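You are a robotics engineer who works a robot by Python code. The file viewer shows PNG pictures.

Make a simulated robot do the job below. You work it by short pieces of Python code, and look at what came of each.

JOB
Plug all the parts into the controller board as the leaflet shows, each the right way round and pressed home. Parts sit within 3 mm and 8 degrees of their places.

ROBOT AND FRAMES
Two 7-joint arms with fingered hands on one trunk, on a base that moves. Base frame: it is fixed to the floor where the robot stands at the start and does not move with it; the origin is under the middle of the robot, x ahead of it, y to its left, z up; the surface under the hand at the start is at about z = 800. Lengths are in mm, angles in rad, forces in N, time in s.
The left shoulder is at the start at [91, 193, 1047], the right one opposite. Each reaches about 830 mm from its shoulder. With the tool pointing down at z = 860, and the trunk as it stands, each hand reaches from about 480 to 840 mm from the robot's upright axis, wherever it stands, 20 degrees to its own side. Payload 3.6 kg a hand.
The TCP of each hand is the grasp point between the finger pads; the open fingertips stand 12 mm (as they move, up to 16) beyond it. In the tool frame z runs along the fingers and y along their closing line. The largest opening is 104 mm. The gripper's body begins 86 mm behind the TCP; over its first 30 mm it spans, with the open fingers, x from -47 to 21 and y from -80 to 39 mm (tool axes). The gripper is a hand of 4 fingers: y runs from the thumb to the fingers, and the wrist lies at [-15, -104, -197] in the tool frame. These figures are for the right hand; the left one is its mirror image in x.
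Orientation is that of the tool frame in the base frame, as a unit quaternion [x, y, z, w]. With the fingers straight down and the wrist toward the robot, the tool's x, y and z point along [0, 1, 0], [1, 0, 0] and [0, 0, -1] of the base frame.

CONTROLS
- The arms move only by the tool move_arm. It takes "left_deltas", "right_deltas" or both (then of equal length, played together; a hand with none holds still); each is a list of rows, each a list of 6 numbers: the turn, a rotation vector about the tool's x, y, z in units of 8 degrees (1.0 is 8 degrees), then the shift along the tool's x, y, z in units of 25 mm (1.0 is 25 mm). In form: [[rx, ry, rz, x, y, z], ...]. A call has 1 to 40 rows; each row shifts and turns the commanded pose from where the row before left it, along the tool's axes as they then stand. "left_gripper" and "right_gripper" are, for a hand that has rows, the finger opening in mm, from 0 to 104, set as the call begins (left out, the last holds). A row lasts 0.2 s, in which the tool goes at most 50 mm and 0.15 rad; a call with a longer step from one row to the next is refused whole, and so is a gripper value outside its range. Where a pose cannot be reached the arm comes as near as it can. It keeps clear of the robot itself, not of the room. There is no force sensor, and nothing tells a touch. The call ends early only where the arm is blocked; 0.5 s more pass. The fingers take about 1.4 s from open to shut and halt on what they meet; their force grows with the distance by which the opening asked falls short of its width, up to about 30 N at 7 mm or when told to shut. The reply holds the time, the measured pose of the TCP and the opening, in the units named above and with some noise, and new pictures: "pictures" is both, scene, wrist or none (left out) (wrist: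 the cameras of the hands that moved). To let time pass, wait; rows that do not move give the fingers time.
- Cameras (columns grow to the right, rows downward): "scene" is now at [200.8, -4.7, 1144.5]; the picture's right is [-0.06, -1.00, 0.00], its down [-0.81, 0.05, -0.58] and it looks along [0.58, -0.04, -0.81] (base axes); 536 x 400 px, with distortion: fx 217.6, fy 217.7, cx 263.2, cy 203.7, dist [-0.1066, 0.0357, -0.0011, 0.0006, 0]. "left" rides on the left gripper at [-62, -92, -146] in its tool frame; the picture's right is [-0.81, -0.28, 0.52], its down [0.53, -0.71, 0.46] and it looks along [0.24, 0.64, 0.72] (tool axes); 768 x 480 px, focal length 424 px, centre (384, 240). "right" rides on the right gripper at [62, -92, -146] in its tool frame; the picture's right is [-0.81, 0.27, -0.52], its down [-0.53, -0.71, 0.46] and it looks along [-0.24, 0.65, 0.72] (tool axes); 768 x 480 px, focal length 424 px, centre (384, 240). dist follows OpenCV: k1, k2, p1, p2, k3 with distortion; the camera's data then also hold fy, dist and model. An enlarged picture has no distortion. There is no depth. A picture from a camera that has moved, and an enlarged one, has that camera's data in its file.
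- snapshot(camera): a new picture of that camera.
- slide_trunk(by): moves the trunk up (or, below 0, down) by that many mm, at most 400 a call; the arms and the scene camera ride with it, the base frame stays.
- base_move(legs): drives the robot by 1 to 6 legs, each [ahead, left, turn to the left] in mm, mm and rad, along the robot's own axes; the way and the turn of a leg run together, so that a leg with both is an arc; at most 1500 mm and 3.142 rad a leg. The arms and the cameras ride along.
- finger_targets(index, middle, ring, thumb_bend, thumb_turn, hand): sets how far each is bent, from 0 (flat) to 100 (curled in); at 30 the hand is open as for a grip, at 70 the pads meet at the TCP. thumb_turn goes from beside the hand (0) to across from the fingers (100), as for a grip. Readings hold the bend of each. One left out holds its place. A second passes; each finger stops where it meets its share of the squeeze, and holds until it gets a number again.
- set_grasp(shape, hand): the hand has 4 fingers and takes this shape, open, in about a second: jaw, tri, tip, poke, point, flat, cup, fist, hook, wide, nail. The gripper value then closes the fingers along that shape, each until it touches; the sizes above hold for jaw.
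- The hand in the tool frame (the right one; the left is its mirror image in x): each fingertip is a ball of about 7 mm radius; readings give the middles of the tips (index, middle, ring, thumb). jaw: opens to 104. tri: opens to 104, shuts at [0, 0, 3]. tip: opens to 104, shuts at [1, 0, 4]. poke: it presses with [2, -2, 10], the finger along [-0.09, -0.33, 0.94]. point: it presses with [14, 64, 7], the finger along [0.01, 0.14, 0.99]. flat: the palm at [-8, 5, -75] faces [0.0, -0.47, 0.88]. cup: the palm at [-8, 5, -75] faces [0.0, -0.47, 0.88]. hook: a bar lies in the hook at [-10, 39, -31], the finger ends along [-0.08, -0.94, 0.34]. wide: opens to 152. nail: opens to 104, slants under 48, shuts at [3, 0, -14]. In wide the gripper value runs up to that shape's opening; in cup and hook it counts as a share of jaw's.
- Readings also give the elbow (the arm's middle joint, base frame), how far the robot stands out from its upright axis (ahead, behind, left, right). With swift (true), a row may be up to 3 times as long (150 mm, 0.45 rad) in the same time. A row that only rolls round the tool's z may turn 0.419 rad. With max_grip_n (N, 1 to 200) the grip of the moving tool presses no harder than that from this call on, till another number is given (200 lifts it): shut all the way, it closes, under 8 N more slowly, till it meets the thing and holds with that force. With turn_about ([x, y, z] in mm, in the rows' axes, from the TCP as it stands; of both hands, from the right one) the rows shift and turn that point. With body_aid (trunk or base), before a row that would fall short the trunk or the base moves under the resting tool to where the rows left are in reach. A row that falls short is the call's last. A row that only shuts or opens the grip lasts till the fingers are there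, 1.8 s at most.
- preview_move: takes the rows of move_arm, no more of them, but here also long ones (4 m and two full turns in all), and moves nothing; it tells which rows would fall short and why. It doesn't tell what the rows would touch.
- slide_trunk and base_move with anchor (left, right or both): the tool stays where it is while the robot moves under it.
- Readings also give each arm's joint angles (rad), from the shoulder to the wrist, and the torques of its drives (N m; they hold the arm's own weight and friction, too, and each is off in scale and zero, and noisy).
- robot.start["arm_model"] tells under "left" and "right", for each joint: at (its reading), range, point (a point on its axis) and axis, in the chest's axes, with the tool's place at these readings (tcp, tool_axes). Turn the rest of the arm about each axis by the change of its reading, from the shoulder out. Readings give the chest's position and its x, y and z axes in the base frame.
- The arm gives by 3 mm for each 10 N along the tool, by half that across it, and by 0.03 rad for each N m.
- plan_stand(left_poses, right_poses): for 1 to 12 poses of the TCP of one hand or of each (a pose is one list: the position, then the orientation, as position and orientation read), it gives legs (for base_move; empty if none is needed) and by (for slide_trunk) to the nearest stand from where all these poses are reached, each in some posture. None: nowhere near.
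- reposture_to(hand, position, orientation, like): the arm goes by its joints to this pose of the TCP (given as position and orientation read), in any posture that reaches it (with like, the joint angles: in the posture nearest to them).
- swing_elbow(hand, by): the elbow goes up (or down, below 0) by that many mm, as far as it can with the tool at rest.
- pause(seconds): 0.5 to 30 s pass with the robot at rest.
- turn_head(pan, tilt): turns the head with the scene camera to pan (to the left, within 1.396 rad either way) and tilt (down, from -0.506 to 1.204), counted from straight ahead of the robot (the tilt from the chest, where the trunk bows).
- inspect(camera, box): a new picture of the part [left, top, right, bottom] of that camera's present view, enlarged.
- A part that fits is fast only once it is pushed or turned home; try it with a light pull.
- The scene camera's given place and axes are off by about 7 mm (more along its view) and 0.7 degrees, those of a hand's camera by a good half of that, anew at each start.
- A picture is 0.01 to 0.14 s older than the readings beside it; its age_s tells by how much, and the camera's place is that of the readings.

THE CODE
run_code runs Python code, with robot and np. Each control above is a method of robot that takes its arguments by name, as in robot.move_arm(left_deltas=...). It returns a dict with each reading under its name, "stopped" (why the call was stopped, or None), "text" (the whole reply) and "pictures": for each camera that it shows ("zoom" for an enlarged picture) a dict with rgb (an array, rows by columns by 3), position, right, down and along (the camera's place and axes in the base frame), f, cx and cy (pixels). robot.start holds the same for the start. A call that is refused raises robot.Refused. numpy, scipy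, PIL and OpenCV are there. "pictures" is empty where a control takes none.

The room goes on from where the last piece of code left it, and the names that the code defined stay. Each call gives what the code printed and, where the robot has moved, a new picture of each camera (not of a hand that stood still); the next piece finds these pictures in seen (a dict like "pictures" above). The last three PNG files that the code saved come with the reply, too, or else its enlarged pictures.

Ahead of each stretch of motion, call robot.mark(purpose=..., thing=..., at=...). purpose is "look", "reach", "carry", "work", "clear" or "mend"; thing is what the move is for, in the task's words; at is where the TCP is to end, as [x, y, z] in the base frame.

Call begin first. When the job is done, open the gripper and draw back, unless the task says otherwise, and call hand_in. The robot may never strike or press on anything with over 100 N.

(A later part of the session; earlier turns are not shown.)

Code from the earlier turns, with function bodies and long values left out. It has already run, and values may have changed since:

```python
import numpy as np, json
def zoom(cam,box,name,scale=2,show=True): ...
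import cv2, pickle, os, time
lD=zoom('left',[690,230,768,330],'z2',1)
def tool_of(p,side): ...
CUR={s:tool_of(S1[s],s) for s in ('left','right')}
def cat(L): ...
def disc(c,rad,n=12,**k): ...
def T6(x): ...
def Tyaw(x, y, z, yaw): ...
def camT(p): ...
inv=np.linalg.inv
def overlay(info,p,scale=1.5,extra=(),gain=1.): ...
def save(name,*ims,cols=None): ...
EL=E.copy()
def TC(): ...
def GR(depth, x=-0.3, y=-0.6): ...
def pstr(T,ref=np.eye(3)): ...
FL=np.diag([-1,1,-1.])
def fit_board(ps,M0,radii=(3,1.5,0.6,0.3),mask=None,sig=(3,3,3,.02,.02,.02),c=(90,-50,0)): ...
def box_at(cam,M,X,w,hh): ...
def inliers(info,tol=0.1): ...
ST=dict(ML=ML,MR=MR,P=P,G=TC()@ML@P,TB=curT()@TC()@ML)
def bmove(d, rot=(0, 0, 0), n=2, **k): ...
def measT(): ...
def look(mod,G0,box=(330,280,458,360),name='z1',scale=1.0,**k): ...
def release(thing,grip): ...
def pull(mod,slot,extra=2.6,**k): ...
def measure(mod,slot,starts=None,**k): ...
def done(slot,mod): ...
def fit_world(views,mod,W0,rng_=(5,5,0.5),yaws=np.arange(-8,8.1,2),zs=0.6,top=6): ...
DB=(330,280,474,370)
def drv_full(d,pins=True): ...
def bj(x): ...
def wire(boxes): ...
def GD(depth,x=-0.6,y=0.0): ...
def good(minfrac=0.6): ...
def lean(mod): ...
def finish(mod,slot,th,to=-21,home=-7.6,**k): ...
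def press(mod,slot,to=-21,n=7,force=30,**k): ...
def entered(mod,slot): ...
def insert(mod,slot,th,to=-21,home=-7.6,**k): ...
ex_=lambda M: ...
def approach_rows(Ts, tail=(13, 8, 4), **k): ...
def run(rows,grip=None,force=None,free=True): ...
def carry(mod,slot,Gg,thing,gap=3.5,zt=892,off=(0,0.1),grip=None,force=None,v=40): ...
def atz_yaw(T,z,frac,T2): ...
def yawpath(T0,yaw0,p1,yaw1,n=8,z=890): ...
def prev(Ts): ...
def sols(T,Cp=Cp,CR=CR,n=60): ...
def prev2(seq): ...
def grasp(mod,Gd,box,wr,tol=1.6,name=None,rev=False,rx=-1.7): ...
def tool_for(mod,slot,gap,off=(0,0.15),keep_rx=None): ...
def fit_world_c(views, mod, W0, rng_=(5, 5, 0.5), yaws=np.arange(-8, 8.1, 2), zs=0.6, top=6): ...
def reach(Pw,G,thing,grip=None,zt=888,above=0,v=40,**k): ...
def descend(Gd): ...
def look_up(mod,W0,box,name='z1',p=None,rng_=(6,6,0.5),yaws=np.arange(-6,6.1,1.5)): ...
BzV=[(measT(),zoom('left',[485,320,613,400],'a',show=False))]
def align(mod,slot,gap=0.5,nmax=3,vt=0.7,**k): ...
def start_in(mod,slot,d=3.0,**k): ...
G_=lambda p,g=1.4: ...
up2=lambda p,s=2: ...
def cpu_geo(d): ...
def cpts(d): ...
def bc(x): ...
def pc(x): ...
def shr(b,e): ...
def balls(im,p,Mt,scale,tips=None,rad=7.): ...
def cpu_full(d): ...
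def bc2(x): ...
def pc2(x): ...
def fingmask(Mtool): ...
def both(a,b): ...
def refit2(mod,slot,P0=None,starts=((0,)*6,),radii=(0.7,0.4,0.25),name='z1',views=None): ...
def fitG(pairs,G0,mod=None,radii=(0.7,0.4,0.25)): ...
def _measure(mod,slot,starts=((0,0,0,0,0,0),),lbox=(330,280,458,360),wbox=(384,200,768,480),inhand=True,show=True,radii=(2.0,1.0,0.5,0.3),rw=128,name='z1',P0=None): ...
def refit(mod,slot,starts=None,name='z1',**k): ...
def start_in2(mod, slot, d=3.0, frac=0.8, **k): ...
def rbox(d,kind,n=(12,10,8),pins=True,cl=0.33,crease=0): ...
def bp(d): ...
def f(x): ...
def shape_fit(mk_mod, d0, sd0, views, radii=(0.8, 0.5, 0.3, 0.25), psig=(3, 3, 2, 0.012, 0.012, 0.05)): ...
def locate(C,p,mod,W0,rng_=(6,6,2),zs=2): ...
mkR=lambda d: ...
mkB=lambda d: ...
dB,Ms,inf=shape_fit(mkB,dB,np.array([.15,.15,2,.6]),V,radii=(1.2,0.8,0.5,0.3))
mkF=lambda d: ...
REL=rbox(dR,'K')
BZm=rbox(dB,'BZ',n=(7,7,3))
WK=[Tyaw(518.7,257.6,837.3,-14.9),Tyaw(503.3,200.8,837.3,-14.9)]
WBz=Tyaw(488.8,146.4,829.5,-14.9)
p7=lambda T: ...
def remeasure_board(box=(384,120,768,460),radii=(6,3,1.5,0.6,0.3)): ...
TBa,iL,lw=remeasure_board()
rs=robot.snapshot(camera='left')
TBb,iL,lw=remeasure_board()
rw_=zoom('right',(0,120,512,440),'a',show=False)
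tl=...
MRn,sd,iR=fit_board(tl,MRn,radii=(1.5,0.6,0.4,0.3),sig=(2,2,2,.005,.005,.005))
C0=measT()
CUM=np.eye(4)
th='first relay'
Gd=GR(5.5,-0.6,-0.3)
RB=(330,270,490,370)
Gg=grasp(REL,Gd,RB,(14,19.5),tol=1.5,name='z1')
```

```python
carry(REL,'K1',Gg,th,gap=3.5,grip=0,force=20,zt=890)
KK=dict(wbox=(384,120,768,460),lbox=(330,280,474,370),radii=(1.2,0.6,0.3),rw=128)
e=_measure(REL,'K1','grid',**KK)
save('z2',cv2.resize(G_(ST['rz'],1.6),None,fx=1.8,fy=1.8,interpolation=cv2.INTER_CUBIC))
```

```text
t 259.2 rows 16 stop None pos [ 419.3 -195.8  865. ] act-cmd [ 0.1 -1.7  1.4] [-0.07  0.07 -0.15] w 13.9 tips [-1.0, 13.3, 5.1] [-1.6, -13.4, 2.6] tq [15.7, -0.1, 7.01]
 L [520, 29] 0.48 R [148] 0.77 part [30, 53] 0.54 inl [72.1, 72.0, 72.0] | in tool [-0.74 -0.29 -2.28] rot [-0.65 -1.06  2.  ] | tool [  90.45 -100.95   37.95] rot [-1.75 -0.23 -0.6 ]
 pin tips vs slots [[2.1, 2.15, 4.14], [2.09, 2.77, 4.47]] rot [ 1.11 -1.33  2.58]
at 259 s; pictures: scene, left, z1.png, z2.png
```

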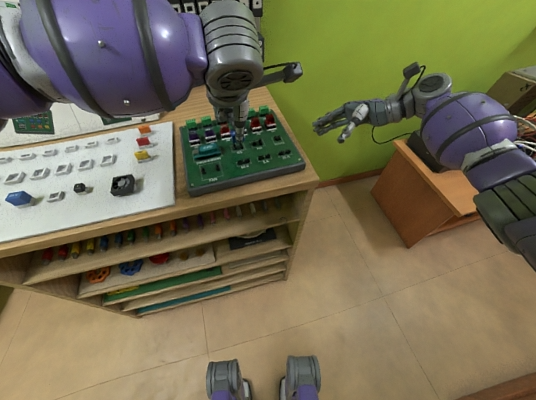

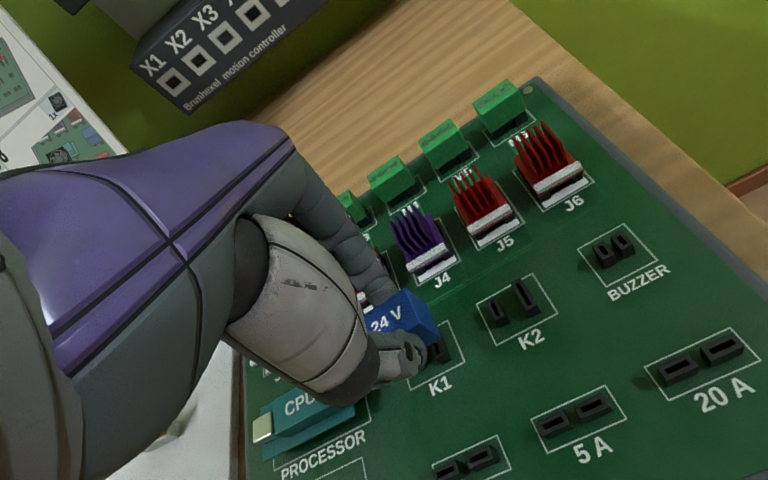

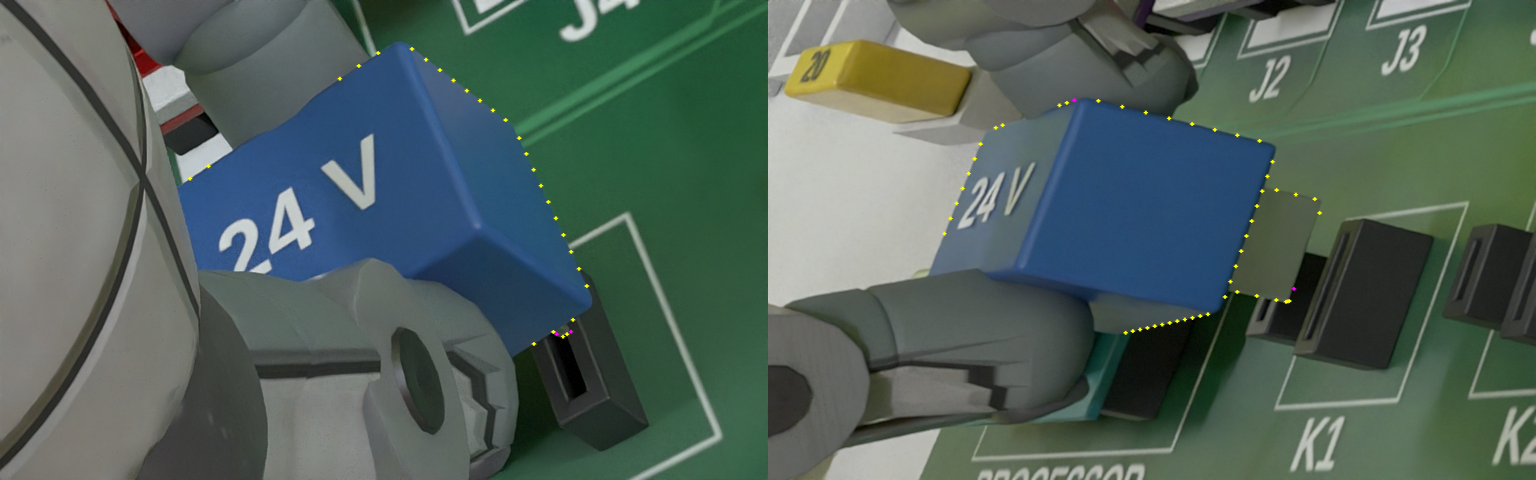

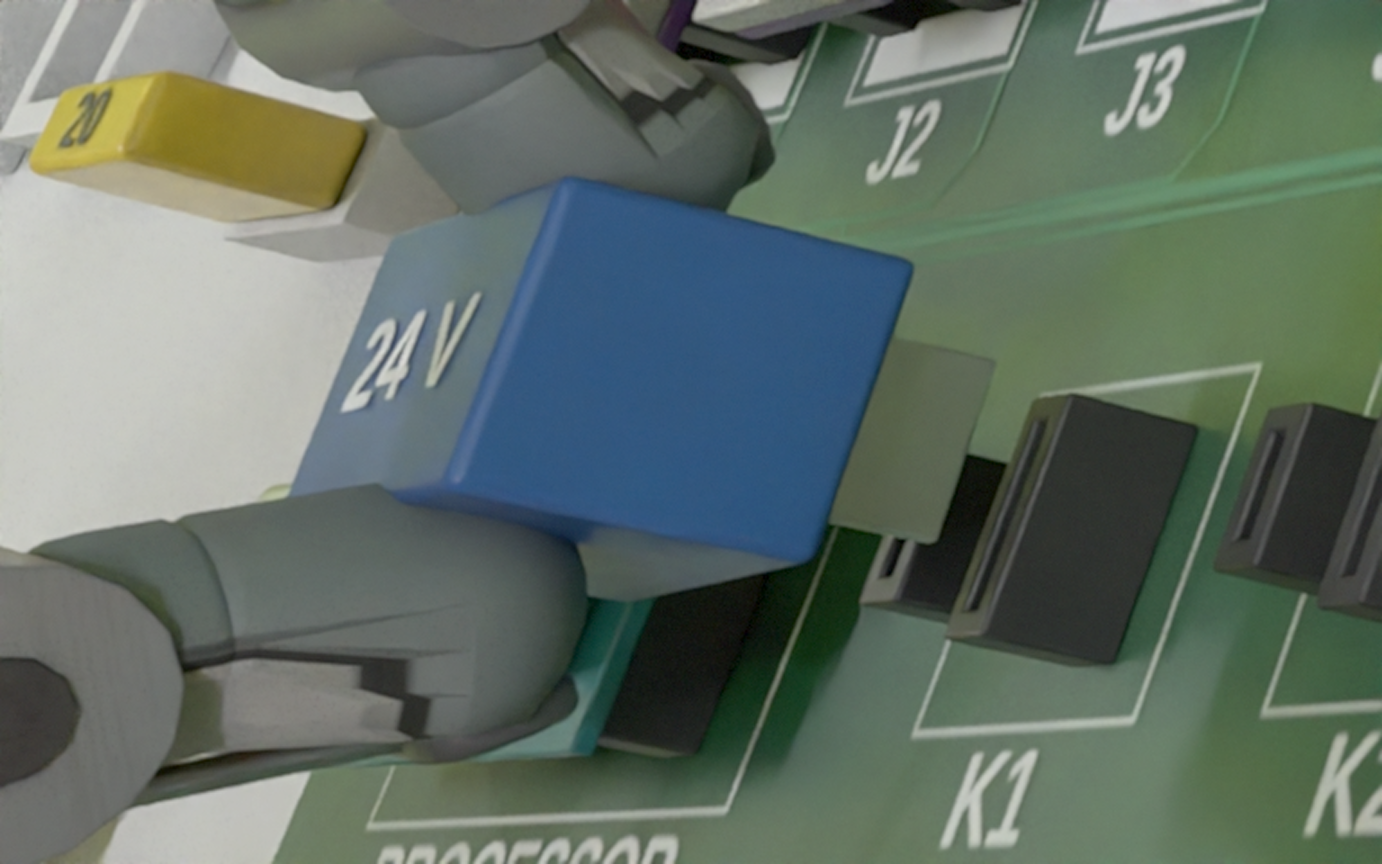

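```python
print(align(REL,'K1',**KK))
```

```text
t 259.9 rows 3 stop None pos [ 417.5 -194.4  861.5] act-cmd [-0.5 -1.1  0.2] [-0.23  0.02 -0.01] w 13.9 tips [-1.0, 13.3, 5.1] [-1.6, -13.4, 2.6] tq [16.43, 0.56, 6.7]
 L [534, 24] 0.48 R [139] 0.89 part [30, 55] 0.59 inl [72.3, 72.3, 72.3] | in tool [-0.81 -0.36 -2.32] rot [-0.51 -0.88  2.13] | tool [  89.46 -103.58   34.38] rot [-0.78  0.89  1.84]
 pin tips vs slots [[0.57, -0.68, 0.76], [0.57, -0.61, 0.76]] rot [0.28 0.   0.29]
t 260.8 rows 2 stop None pos [ 418.2 -193.2  860.2] act-cmd [-0.5 -0.1 -0.9] [-0.02  0.06 -0.33] w 14.0 tips [-1.0, 13.3, 5.1] [-0.6, -13.4, 1.3] tq [15.79, -0.61, 6.94]
 L [548, 27] 0.48 R [133] 0.85 part [31, 53] 0.55 inl [70.9, 70.9, 47.8] | in tool [-0.25 -0.11 -2.32] rot [-0.8  -0.64  0.12] | tool [  88.22 -103.37   34.59] rot [-0.35  1.05  2.35]
 pin tips vs slots [[-1.42, -0.25, 1.03], [-1.43, -0.78, 0.93]] rot [-0.47  0.43 -2.22]
t 261.4 rows 2 stop None pos [ 418.  -194.9  859.8] act-cmd [-0.7 -0.9 -0.8] [ 0.11 -0.18 -0.58] w 14.0 tips [-1.0, 13.3, 5.1] [-0.6, -13.4, 1.3] tq [16.25, -0.56, 7.01]
 L [537, 23] 0.52 R [143] 0.88 part [32, 53] 0.69 inl [69.6, 69.6, 69.6] | in tool [-0.27 -0.19 -2.51] rot [-0.83 -0.68 -0.03] | tool [  89.67 -103.54   33.81] rot [-1.02  0.77  0.5 ]
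 pin tips vs slots [[0.2, -0.41, 0.4], [0.2, -0.53, 0.37]] rot [ 0.19  0.09 -0.52]
True
at 261 s; pictures: scene, left, z1.png
```

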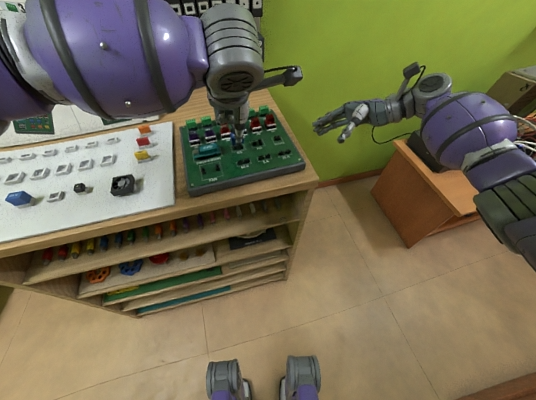

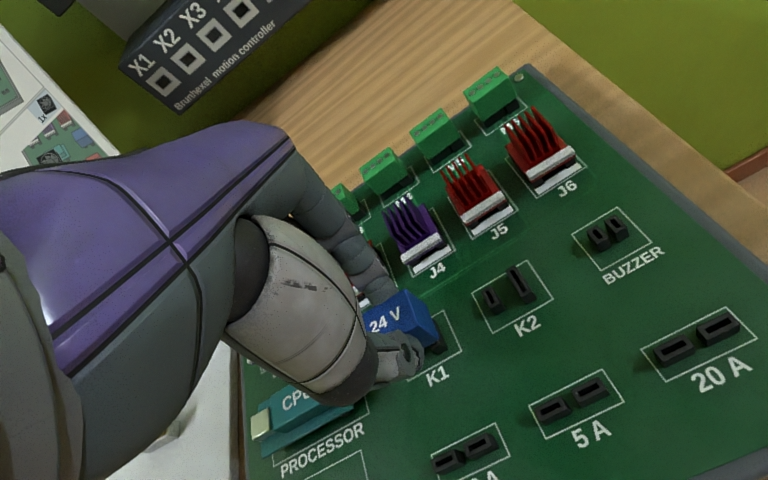

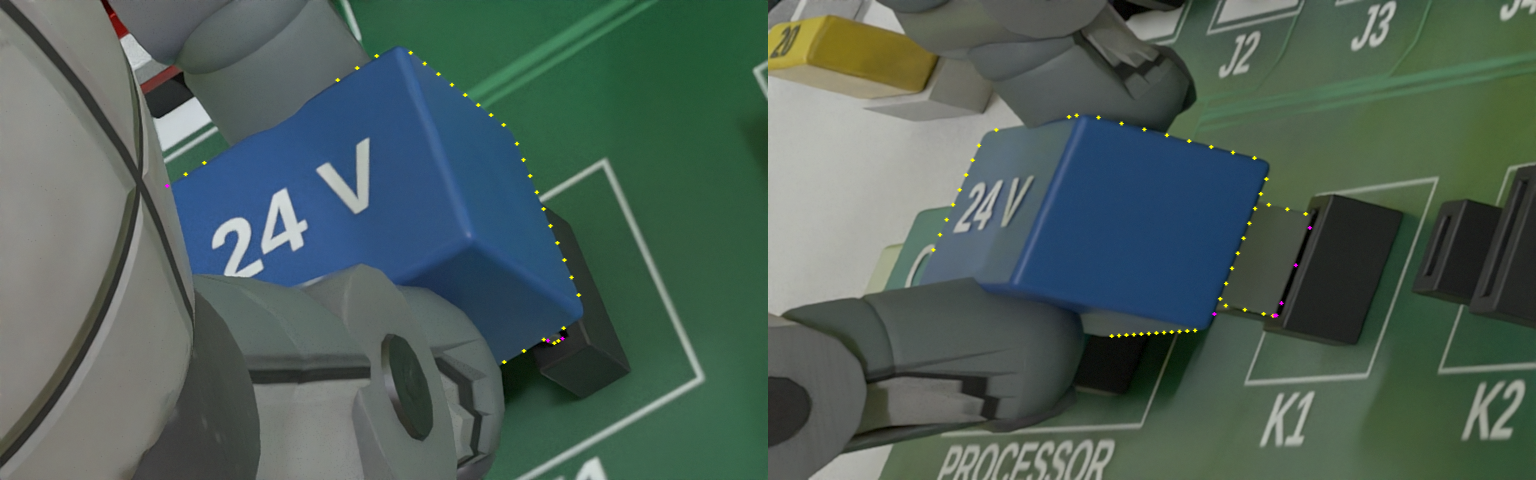

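```python
ok=finish(REL,'K1',th,**KK); print(ok)
```

```text
t 262.3 rows 3 stop None pos [ 417.6 -194.7  859.6] act-cmd [-1.5 -0.8  2.4] [ 0.02 -0.2  -0.57] w 14.0 tips [-1.0, 13.3, 5.1] [-0.6, -13.4, 1.3] tq [13.69, -0.56, 5.54]
 L [530, 25] 0.45 R [150] 0.81 part [28, 46] 0.48 inl [67.1, 67.1, 67.1] | in tool [-0.21 -0.15 -2.65] rot [-0.86 -1.61  0.02] | tool [  89.23 -102.71   32.22] rot [-0.99  0.72  0.38]
 pin tips vs slots [[0.18, 0.41, -1.16], [0.18, 0.32, -0.95]] rot [ 0.12 -0.89 -0.37]
t 263.9 rows 7 stop None pos [ 418.6 -195.8  850.4] act-cmd [-0.1 -1.6 11.2] [-0.3  -0.58 -0.44] w 13.9 tips [-0.9, 13.6, 2.8] [0.6, -12.6, 2.2] tq [4.89, 0.44, -0.37]
 L [511, 19] 0.5 R [103] 0.81 part [26, 39] 0.6 inl [56.3, 56.3, 56.2] | in tool [-0.03  0.12 -4.28] rot [-2.17 -0.44  0.11] | tool [  89.86 -102.69   23.91] rot [-1.44  0.45  0.33]
 pin tips vs slots [[0.19, 0.21, -7.72], [0.19, 0.16, -7.73]] rot [-0.73  0.01 -0.21]
 deflection 11.5
t 264.8 rows 3 stop None pos [ 418.5 -194.8  851.8] act-cmd [-0.4 -0.5 -1.5] [ 0.05 -0.17 -0.55] w 13.9 tips [-1.2, 13.7, 3.6] [-0.1, -13.6, 1.5] tq [17.24, 0.25, 7.9]
 L [515, 21] 0.5 R [111] 0.8 part [26, 40] 0.61 inl [58.7, 58.6, 58.5] | in tool [-0.22  0.05 -2.82] rot [-1.3  -1.13  0.13] | tool [  89.53 -102.81   25.37] rot [-0.95  0.8   0.36]
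 pin tips vs slots [[0.22, 0.26, -7.77], [0.22, 0.21, -7.69]] rot [-0.36 -0.32 -0.23]
 pull: deflection -1.1 part rose -0.01
HOME
True
at 265 s; pictures: scene, left, z1.png
```

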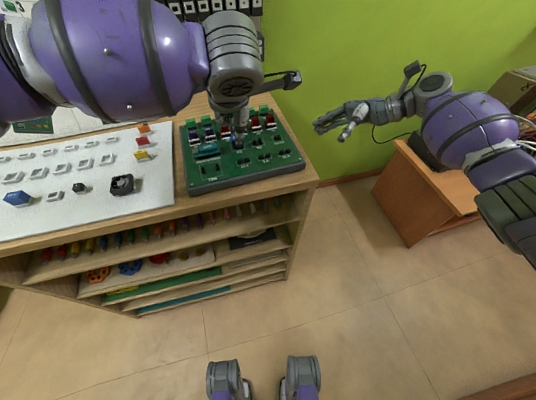

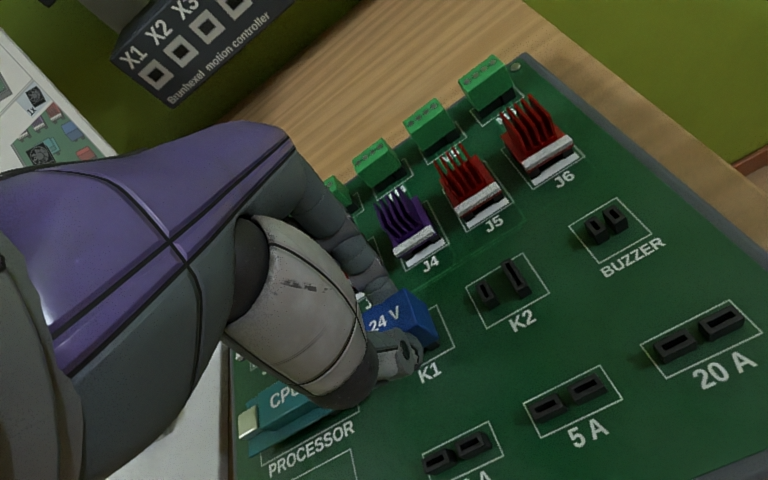

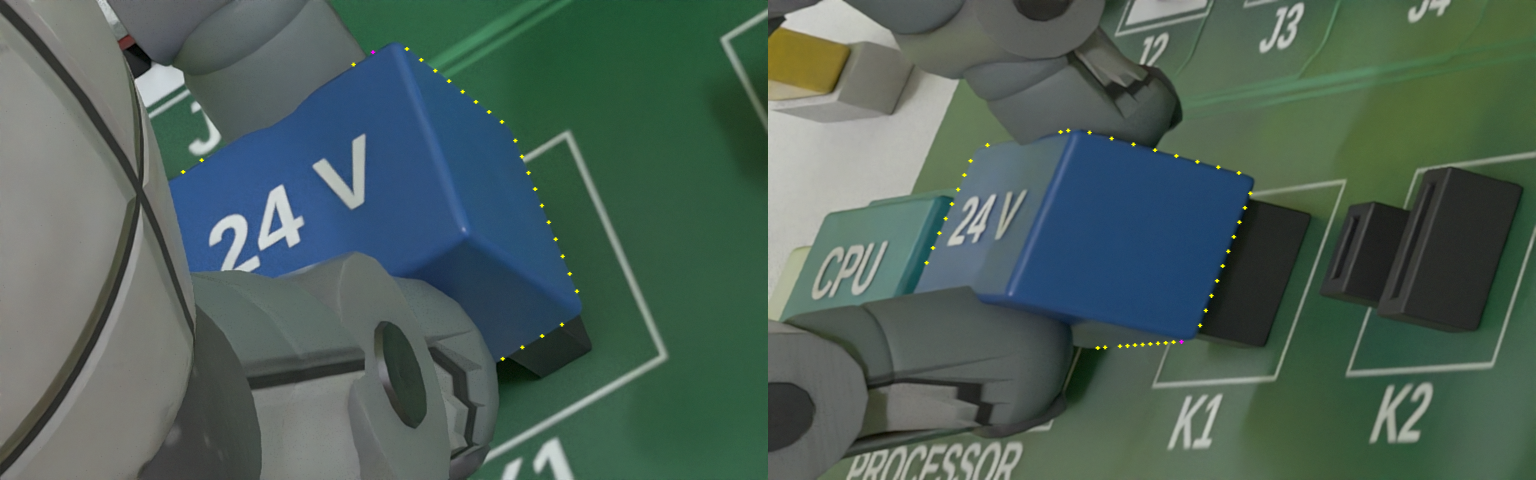

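```python
done('K1',REL); release(th,32); th='second relay'
Wk=Tyaw(518.6,256.8,836.8,-14.9)
reach(Wk,Gd,th,zt=892)
G=look(REL,Gd,box=RB,scale=1.0)
```

```text
t 270.3 rows 18 stop None pos [519.8 255.4 832.9] act-cmd [ 0.8 -1.9 -2.2] [-0.15 -0.04 -0.21] w 31.4 tips [-1.8, 24.0, 5.3] [0.5, -23.8, 3.4] tq [3.84, -0.73, 7.03]
 part in tool [-0.84 -1.92 -5.1 ] rot [0.56 0.57 0.03] n [43] 0.76 inl 35.9 world [517.77 255.11 837.98] rot [   0.84   -0.28 -105.08]
at 270 s; pictures: scene, left, z1.png
```

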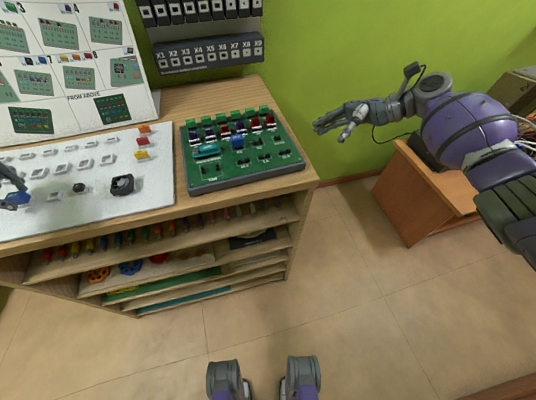

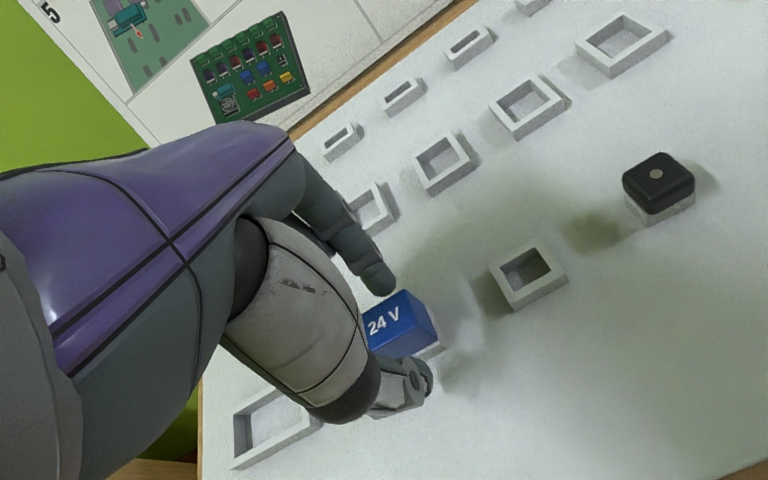

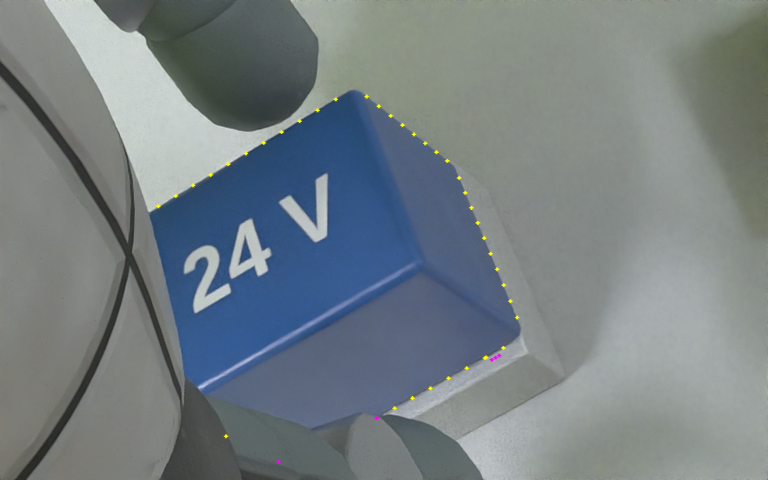

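```python
BzV.append((measT(),zoom('left',(596,150,724,230),'a',show=False)))
ST['G'][:3,3]+=[0.2,0.4,0.8]
Gg=grasp(REL,Gd,RB,(14,19.5),tol=1.5,name='z2'); print(pstr(Gg,FL))
carry(REL,'K2',Gg,th,gap=3.0,grip=0,force=20,zt=892,off=(-0.3,-0.6))
e=_measure(REL,'K2','grid',**KK)
```

```text
t 271.0 rows 2 stop None pos [519.5 257.2 837. ] act-cmd [1.  0.4 0.5] [-0.09  0.05 -0.06] w 31.4 tips [-1.8, 24.0, 5.3] [0.5, -23.8, 3.4] tq [4.72, -0.61, 7.19]
t 272.5 rows 1 stop None pos [519.7 257.2 836.9] act-cmd [1.2 0.4 0.4] [-0.07  0.05 -0.05] w 15.6 tips [-1.2, 14.3, 4.4] [0.0, -15.7, 4.0] tq [3.91, -0.94, 7.08]
 part in tool [-0.55 -0.55 -0.34] rot [-0.69  0.44 -1.38] n [40] 0.57 inl 35.5 world [518.97 256.81 837.22] rot [  -0.28    0.79 -106.43]
[-0.85 -0.15 -0.14] rot [-1.7   0.   -1.03]
t 276.7 rows 19 stop None pos [ 406.8 -238.5  866.3] act-cmd [-1.3 -0.8  1.1] [-0.3   0.15 -0.48] w 13.4 tips [-1.0, 13.8, 4.2] [-1.2, -13.9, 2.6] tq [16.3, 0.69, 6.49]
 L [334, 29] 0.49 R [74] 0.67 part [31, 53] 0.61 inl [70.5, 70.5, 70.4] | in tool [-1.57 -0.59 -1.17] rot [-1.34 -0.14 -0.05] | tool [ 134.87 -105.12   39.81] rot [-1.79 -0.35 -0.51]
 pin tips vs slots [[1.3, -2.34, 4.99], [1.29, -2.23, 5.11]] rot [ 0.45 -0.5   0.45]
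at 277 s; pictures: scene, left, z2.png, z1.png
```

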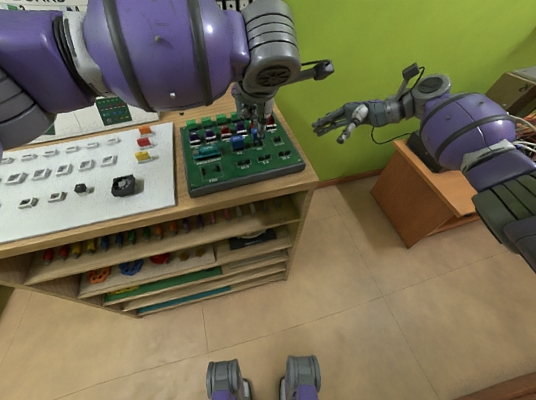

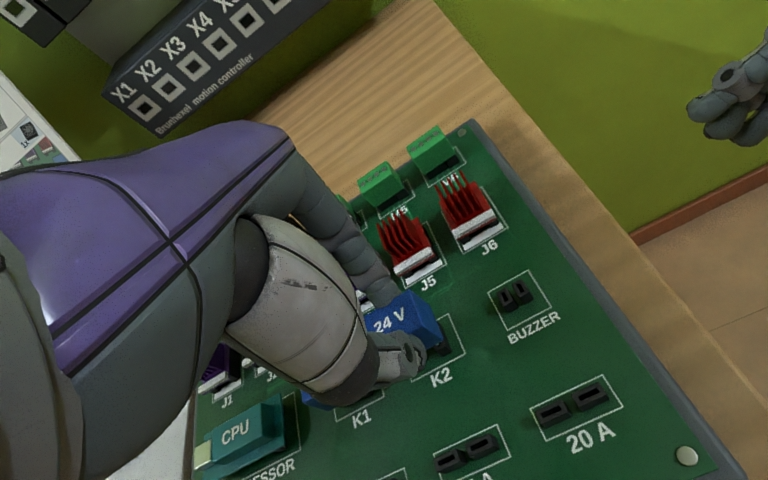

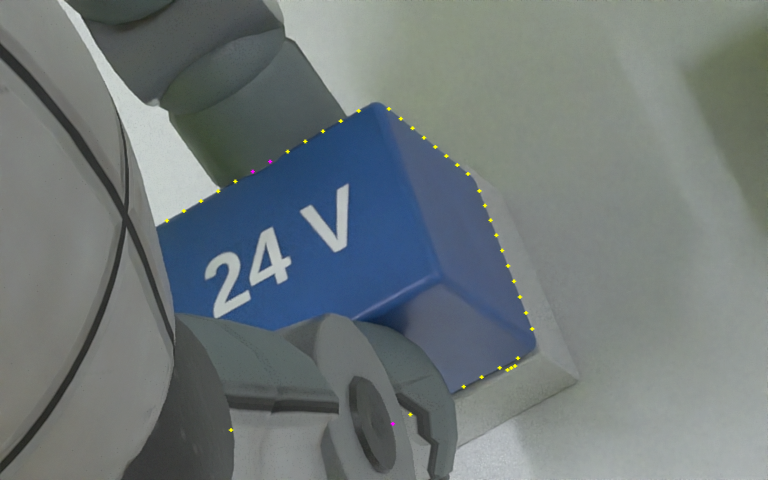

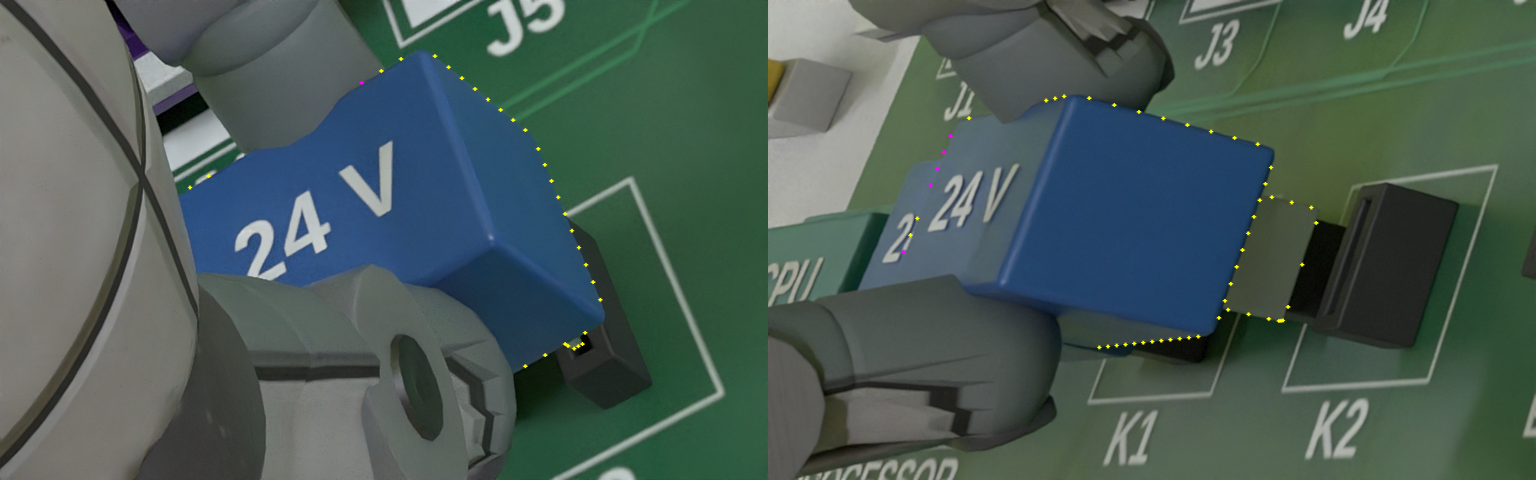

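```python
KK['wbox']=(384,140,768,480)
ok=insert(REL,'K2',th,**KK); print(ok)
```

```text
t 277.7 rows 3 stop None pos [ 409.5 -238.5  861.6] act-cmd [-0.1 -1.  -0.3] [-0.2  -0.17  0.1 ] w 13.4 tips [-1.0, 13.8, 4.2] [-1.2, -13.9, 2.6] tq [16.62, -0.14, 6.83]
 L [368, 28] 0.51 R [123] 0.87 part [31, 48] 0.69 inl [66.0, 65.8, 65.8] | in tool [-1.58 -0.58 -0.98] rot [-1.54 -1.06  0.62] | tool [ 133.49 -102.06   35.15] rot [-1.42  0.23 -0.54]
 pin tips vs slots [[0.1, 0.37, 0.08], [0.1, 0.65, 0.29]] rot [-0.11 -0.85  1.15]
t 278.4 rows 3 stop None pos [ 408.6 -238.   860.8] act-cmd [-0.6 -0.4  2.1] [-0.09 -0.1   0.12] w 13.4 tips [-1.0, 13.8, 4.2] [-1.2, -13.9, 2.6] tq [13.77, -0.07, 5.11]
 L [364, 26] 0.43 R [121] 0.78 part [28, 47] 0.52 inl [65.2, 65.1, 65.0] | in tool [-1.52 -0.63 -1.31] rot [-1.34 -0.74  0.27] | tool [ 133.72 -101.93   34.16] rot [-1.53  0.19 -0.53]
 pin tips vs slots [[0.14, 0.64, -0.55], [0.14, 0.83, -0.41]] rot [ 0.18 -0.56  0.79]
not entered
False
at 278 s; pictures: scene, left, z1.png
```

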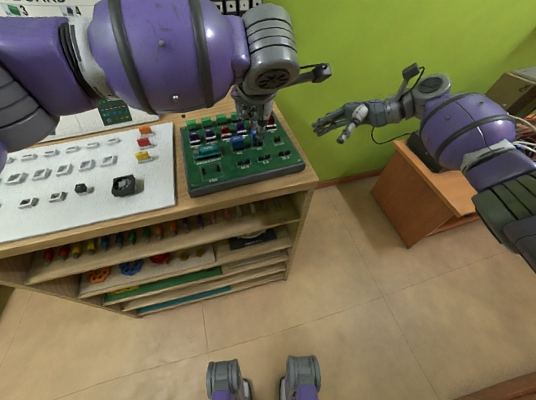

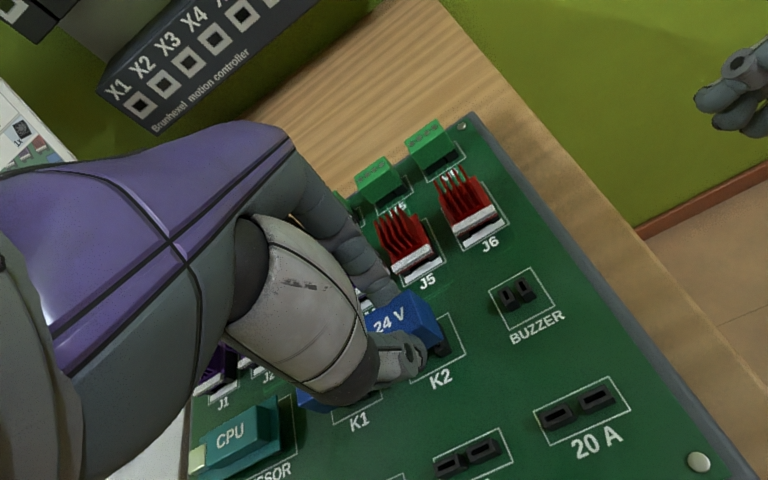

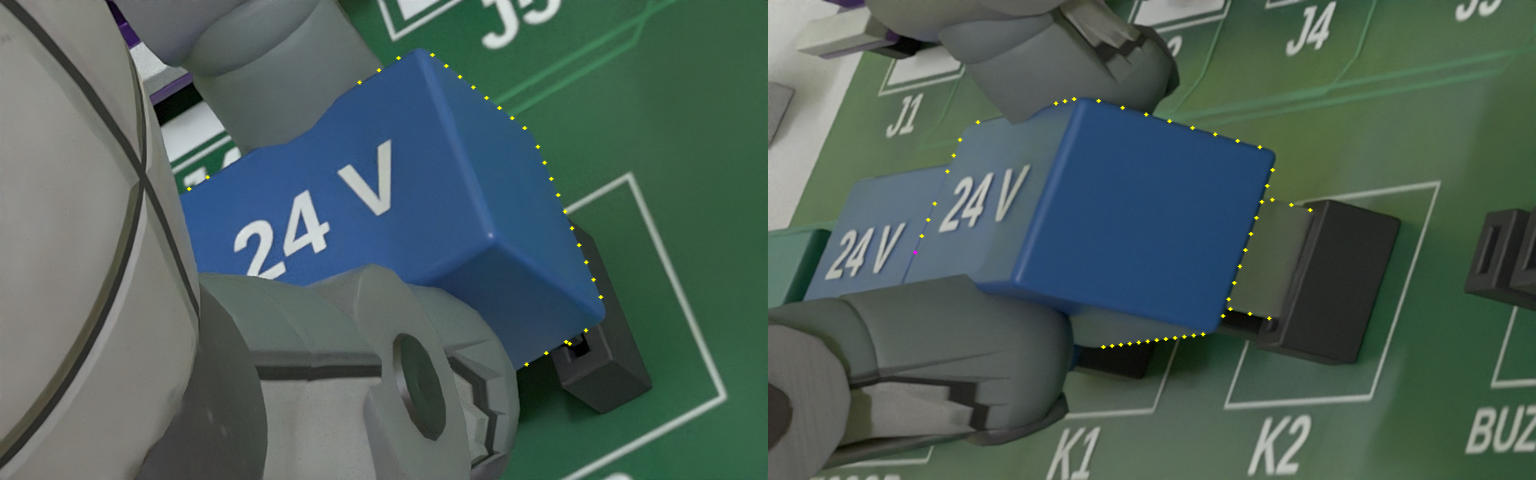

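```python
bmove([0,-1.0,0.3],rot=(0,0,-0.5),n=2); ST['cz']+=0.3
e=measure(REL,'K2',**KK); print(entered(REL,'K2'))
```

```text
t 278.9 rows 2 stop None pos [ 409.  -238.8  860.8] act-cmd [ 0.8 -1.4  1.8] [-0.33 -0.28  0.03] w 13.4 tips [-1.0, 13.8, 4.2] [-0.6, -15.0, 2.7] tq [14.45, 0.45, 5.2]
 L [363, 26] 0.42 R [108] 0.66 part [29, 48] 0.59 inl [68.8, 68.8, 68.7] | in tool [-1.54 -0.69 -1.29] rot [-1.26 -0.47  0.54] | tool [ 133.82 -102.08   34.08] rot [-1.7   0.11  0.02]
 pin tips vs slots [[0.16, 0.56, -0.63], [0.16, 0.69, -0.54]] rot [ 0.45 -0.37  0.52]
False
at 279 s; pictures: scene, z1.png
```

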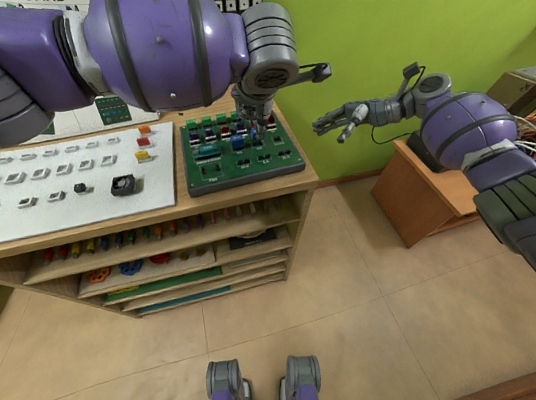

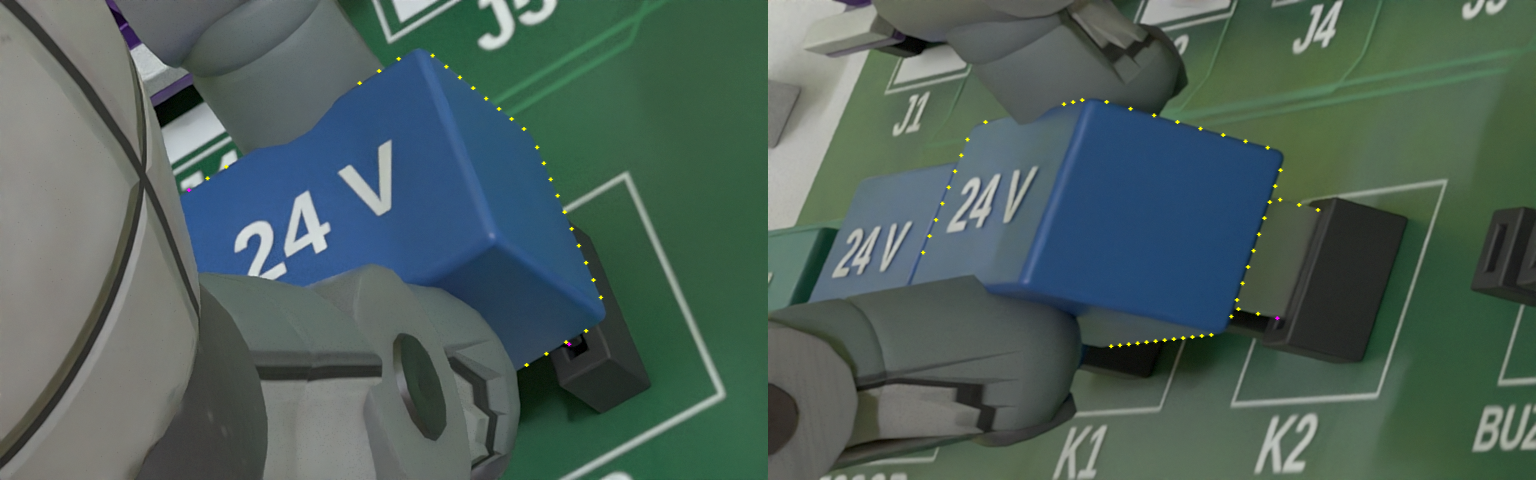

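```python
bmove([0,-1.0,0.0],n=2)
e=measure(REL,'K2',**KK); print(entered(REL,'K2'))
```

```text
t 279.4 rows 2 stop None pos [ 408.5 -238.5  860.8] act-cmd [ 1.2 -1.4  1.8] [-0.36 -0.41 -0.02] w 13.4 tips [-1.0, 13.8, 4.2] [-0.9, -13.8, 3.3] tq [14.09, 0.26, 5.55]
 L [365, 25] 0.46 R [120] 0.77 part [28, 47] 0.55 inl [68.6, 68.6, 68.5] | in tool [-1.62 -0.68 -1.37] rot [-0.66 -0.59  0.67] | tool [ 133.69 -102.56   33.85] rot [-1.78  0.12  0.06]
 pin tips vs slots [[0.15, 0.41, -0.78], [0.15, 0.55, -0.66]] rot [ 1.12 -0.47  0.61]
False
at 279 s; pictures: scene, z1.png
```

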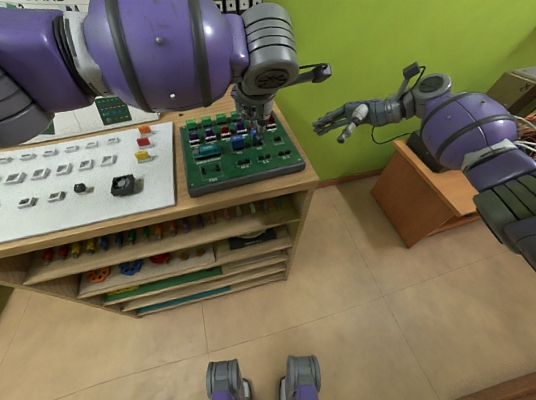

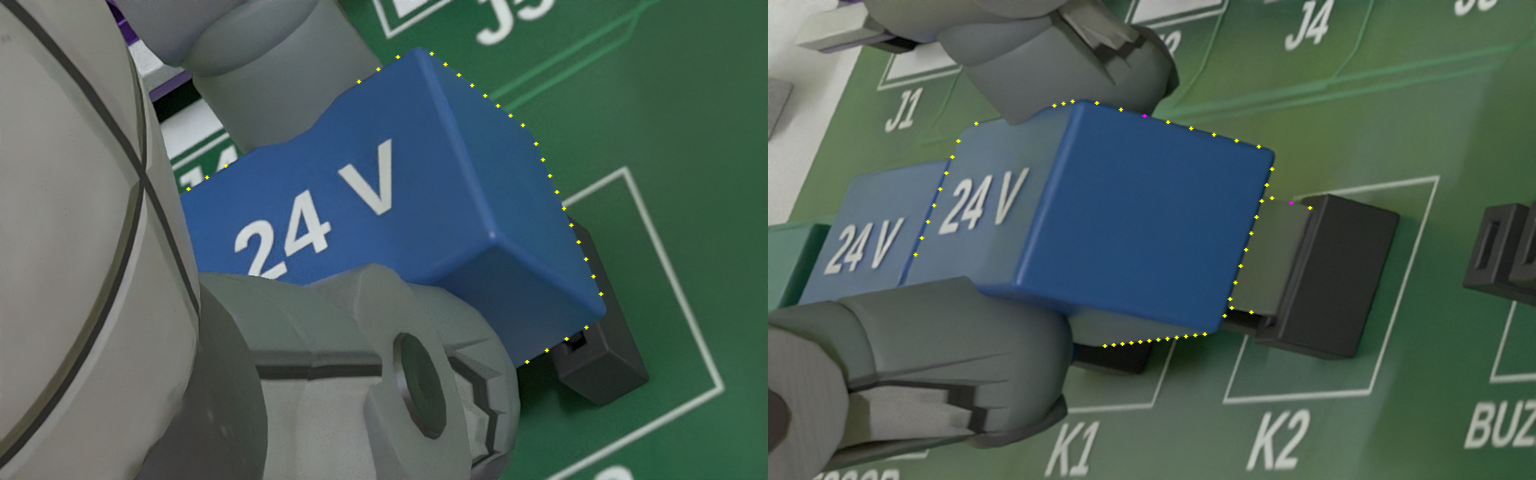

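```python
bmove([0,0,-3.0],n=2); ST['cz']-=3.0
e=measure(REL,'K2',**KK); print(entered(REL,'K2'))
if entered(REL,'K2') and e[:,2].max()<-0.9:
    bmove_=None
    e=press(REL,'K2',to=-21,n=6,**KK)
    if e[:,2].max()<-7.55: e=pull(REL,'K2',**KK)
```

```text
t 280.0 rows 2 stop None pos [ 408.6 -238.3  859.4] act-cmd [ 1.4 -1.1  3.4] [-0.1  -0.25  0.02] w 13.4 tips [-1.0, 13.8, 4.2] [-0.9, -13.8, 3.3] tq [12.84, -0.6, 4.73]
 L [356, 26] 0.45 R [112] 0.72 part [28, 46] 0.47 inl [68.9, 68.8, 68.8] | in tool [-1.61 -0.62 -1.51] rot [-0.57 -0.98  0.71] | tool [ 133.5  -103.01   32.86] rot [-1.59  0.15  0.07]
 pin tips vs slots [[0.13, -0.03, -1.68], [0.13, 0.12, -1.48]] rot [ 1.02 -0.84  0.63]
True
t 281.5 rows 6 stop None pos [ 408.4 -238.3  852.6] act-cmd [ 1.3 -0.9 11.9] [-0.45 -0.42 -0.03] w 12.2 tips [-1.0, 13.8, 4.2] [-1.0, -13.0, 1.6] tq [5.95, -0.27, 0.07]
 L [340, 14] 0.45 R [102] 0.75 part [28, 40] 0.67 inl [60.3, 60.2, 60.2] | in tool [-0.94  0.25 -2.74] rot [-2.   -0.11  0.84] | tool [ 134.53 -103.5    25.39] rot [-1.92 -0.09  0.06]
 pin tips vs slots [[0.19, -0.26, -7.81], [0.19, -0.07, -7.76]] rot [-0.08 -0.22  0.78]
 deflection 11.4
t 282.4 rows 3 stop None pos [ 408.9 -238.5  853.8] act-cmd [ 1.6 -1.  -1. ] [ 0.11 -0.01 -0.05] w 11.8 tips [-1.0, 13.8, 4.2] [-1.0, -13.0, 1.6] tq [19.42, -0.52, 8.33]
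 L [348, 15] 0.41 R [108] 0.73 part [26, 40] 0.58 inl [58.4, 58.3, 58.3] | in tool [-1.06  0.29 -1.4 ] rot [-1.48 -0.56  0.9 ] | tool [ 134.37 -103.57   26.78] rot [-1.27  0.29  0.08]
 pin tips vs slots [[0.19, -0.29, -7.78], [0.19, -0.1, -7.71]] rot [-0.2  -0.27  0.82]
 pull: deflection -1.2 part rose 0.04
at 282 s; pictures: scene, left, z1.png
```

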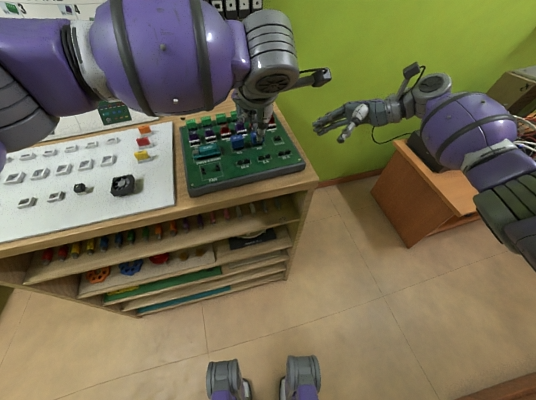

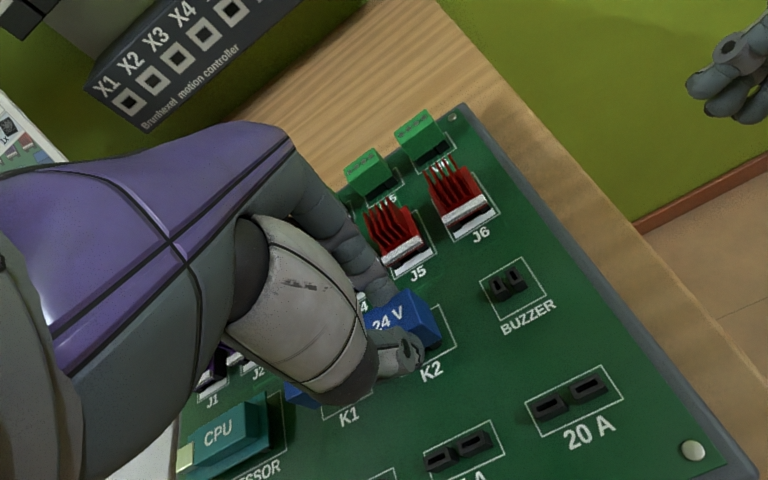

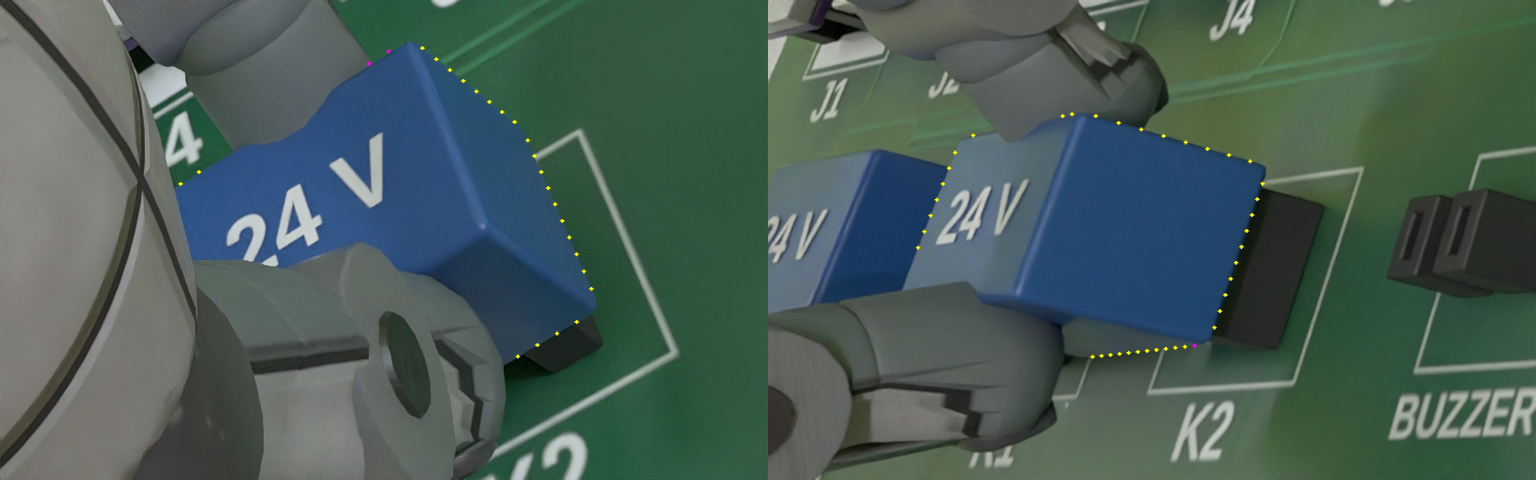

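```python
done('K2',REL)
def bz_full(d,pins=True):
    m=rbox(d[:4],'BZ',n=(7,7,4),pins=pins); m['m']=cat([m['m'],disc([0,0,d[5]],d[4],n=12,w=1.0)]); return m
VB=[(T@TC(),p) for T,p in BzV]+[(camT(lD)@T6(EL),lD)]
V=[locate(C,p,mkB(dB),WBz,rng_=(4,4,2)) for C,p in VB]
dB2,Ms,inf=shape_fit(lambda d:bz_full(d,False),np.r_[dB,2.0,0.3],np.array([.1,.1,1,.4,.3,.4]),V,radii=(0.6,0.4,0.3,0.25))
for (C,p),M in zip(VB,Ms): print(pstr(C@M))
save('z2',*[overlay(inf,q,0.8,gain=1.4) for C,q in VB],cols=2); BZm=bz_full(dB2)
release(th,32); th='buzzer'; Gd=GR(5.3,-0.6,-0.3)
reach(Tyaw(488.3,146.6,829.8,-14.9),Gd,th,zt=892)
G=look(BZm,Gd,box=DB,scale=1.0,rng_=(4,4,3))
```

```text
[488.71 146.36 829.68] -14.9 33.2 [34]
[487.93 147.21 829.67] -15.0 33.4 [34]
[488.23 145.82 830.25] -15.0 32.0 [34]
[490.34 148.32 831.3 ] -15.1 33.5 [34]
dims [17.64 17.66 11.7   2.93  1.93  0.29] [0.05 0.06 0.08 0.08 0.01 0.06] [48, 48, 48, 48] 0.33
[488.71 146.34 829.62] rot [   0.13    0.19 -104.89]
[487.86 147.23 829.73] rot [  -0.01   -0.02 -104.98]
[488.19 145.89 830.3 ] rot [  -0.14   -0.19 -105.08]
[490.24 148.35 831.42] rot [   0.36   -0.   -105.06]
t 287.8 rows 17 stop None pos [489.4 146.8 828. ] act-cmd [ 0.7 -0.3 -0.3] [ 0.3  -0.23  0.01] w 32.4 tips [0.3, 24.0, 4.0] [0.2, -24.2, 3.0] tq [6.33, 0.78, 6.49]
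 part in tool [-1.86 -1.25 -1.67] rot [-0.08 -0.11 -0.15] n [48] 0.37 inl 47.0 world [487.73 145.36 829.62] rot [   0.26    0.11 -105.04]
at 288 s; pictures: scene, left, z2.png, z1.png
```

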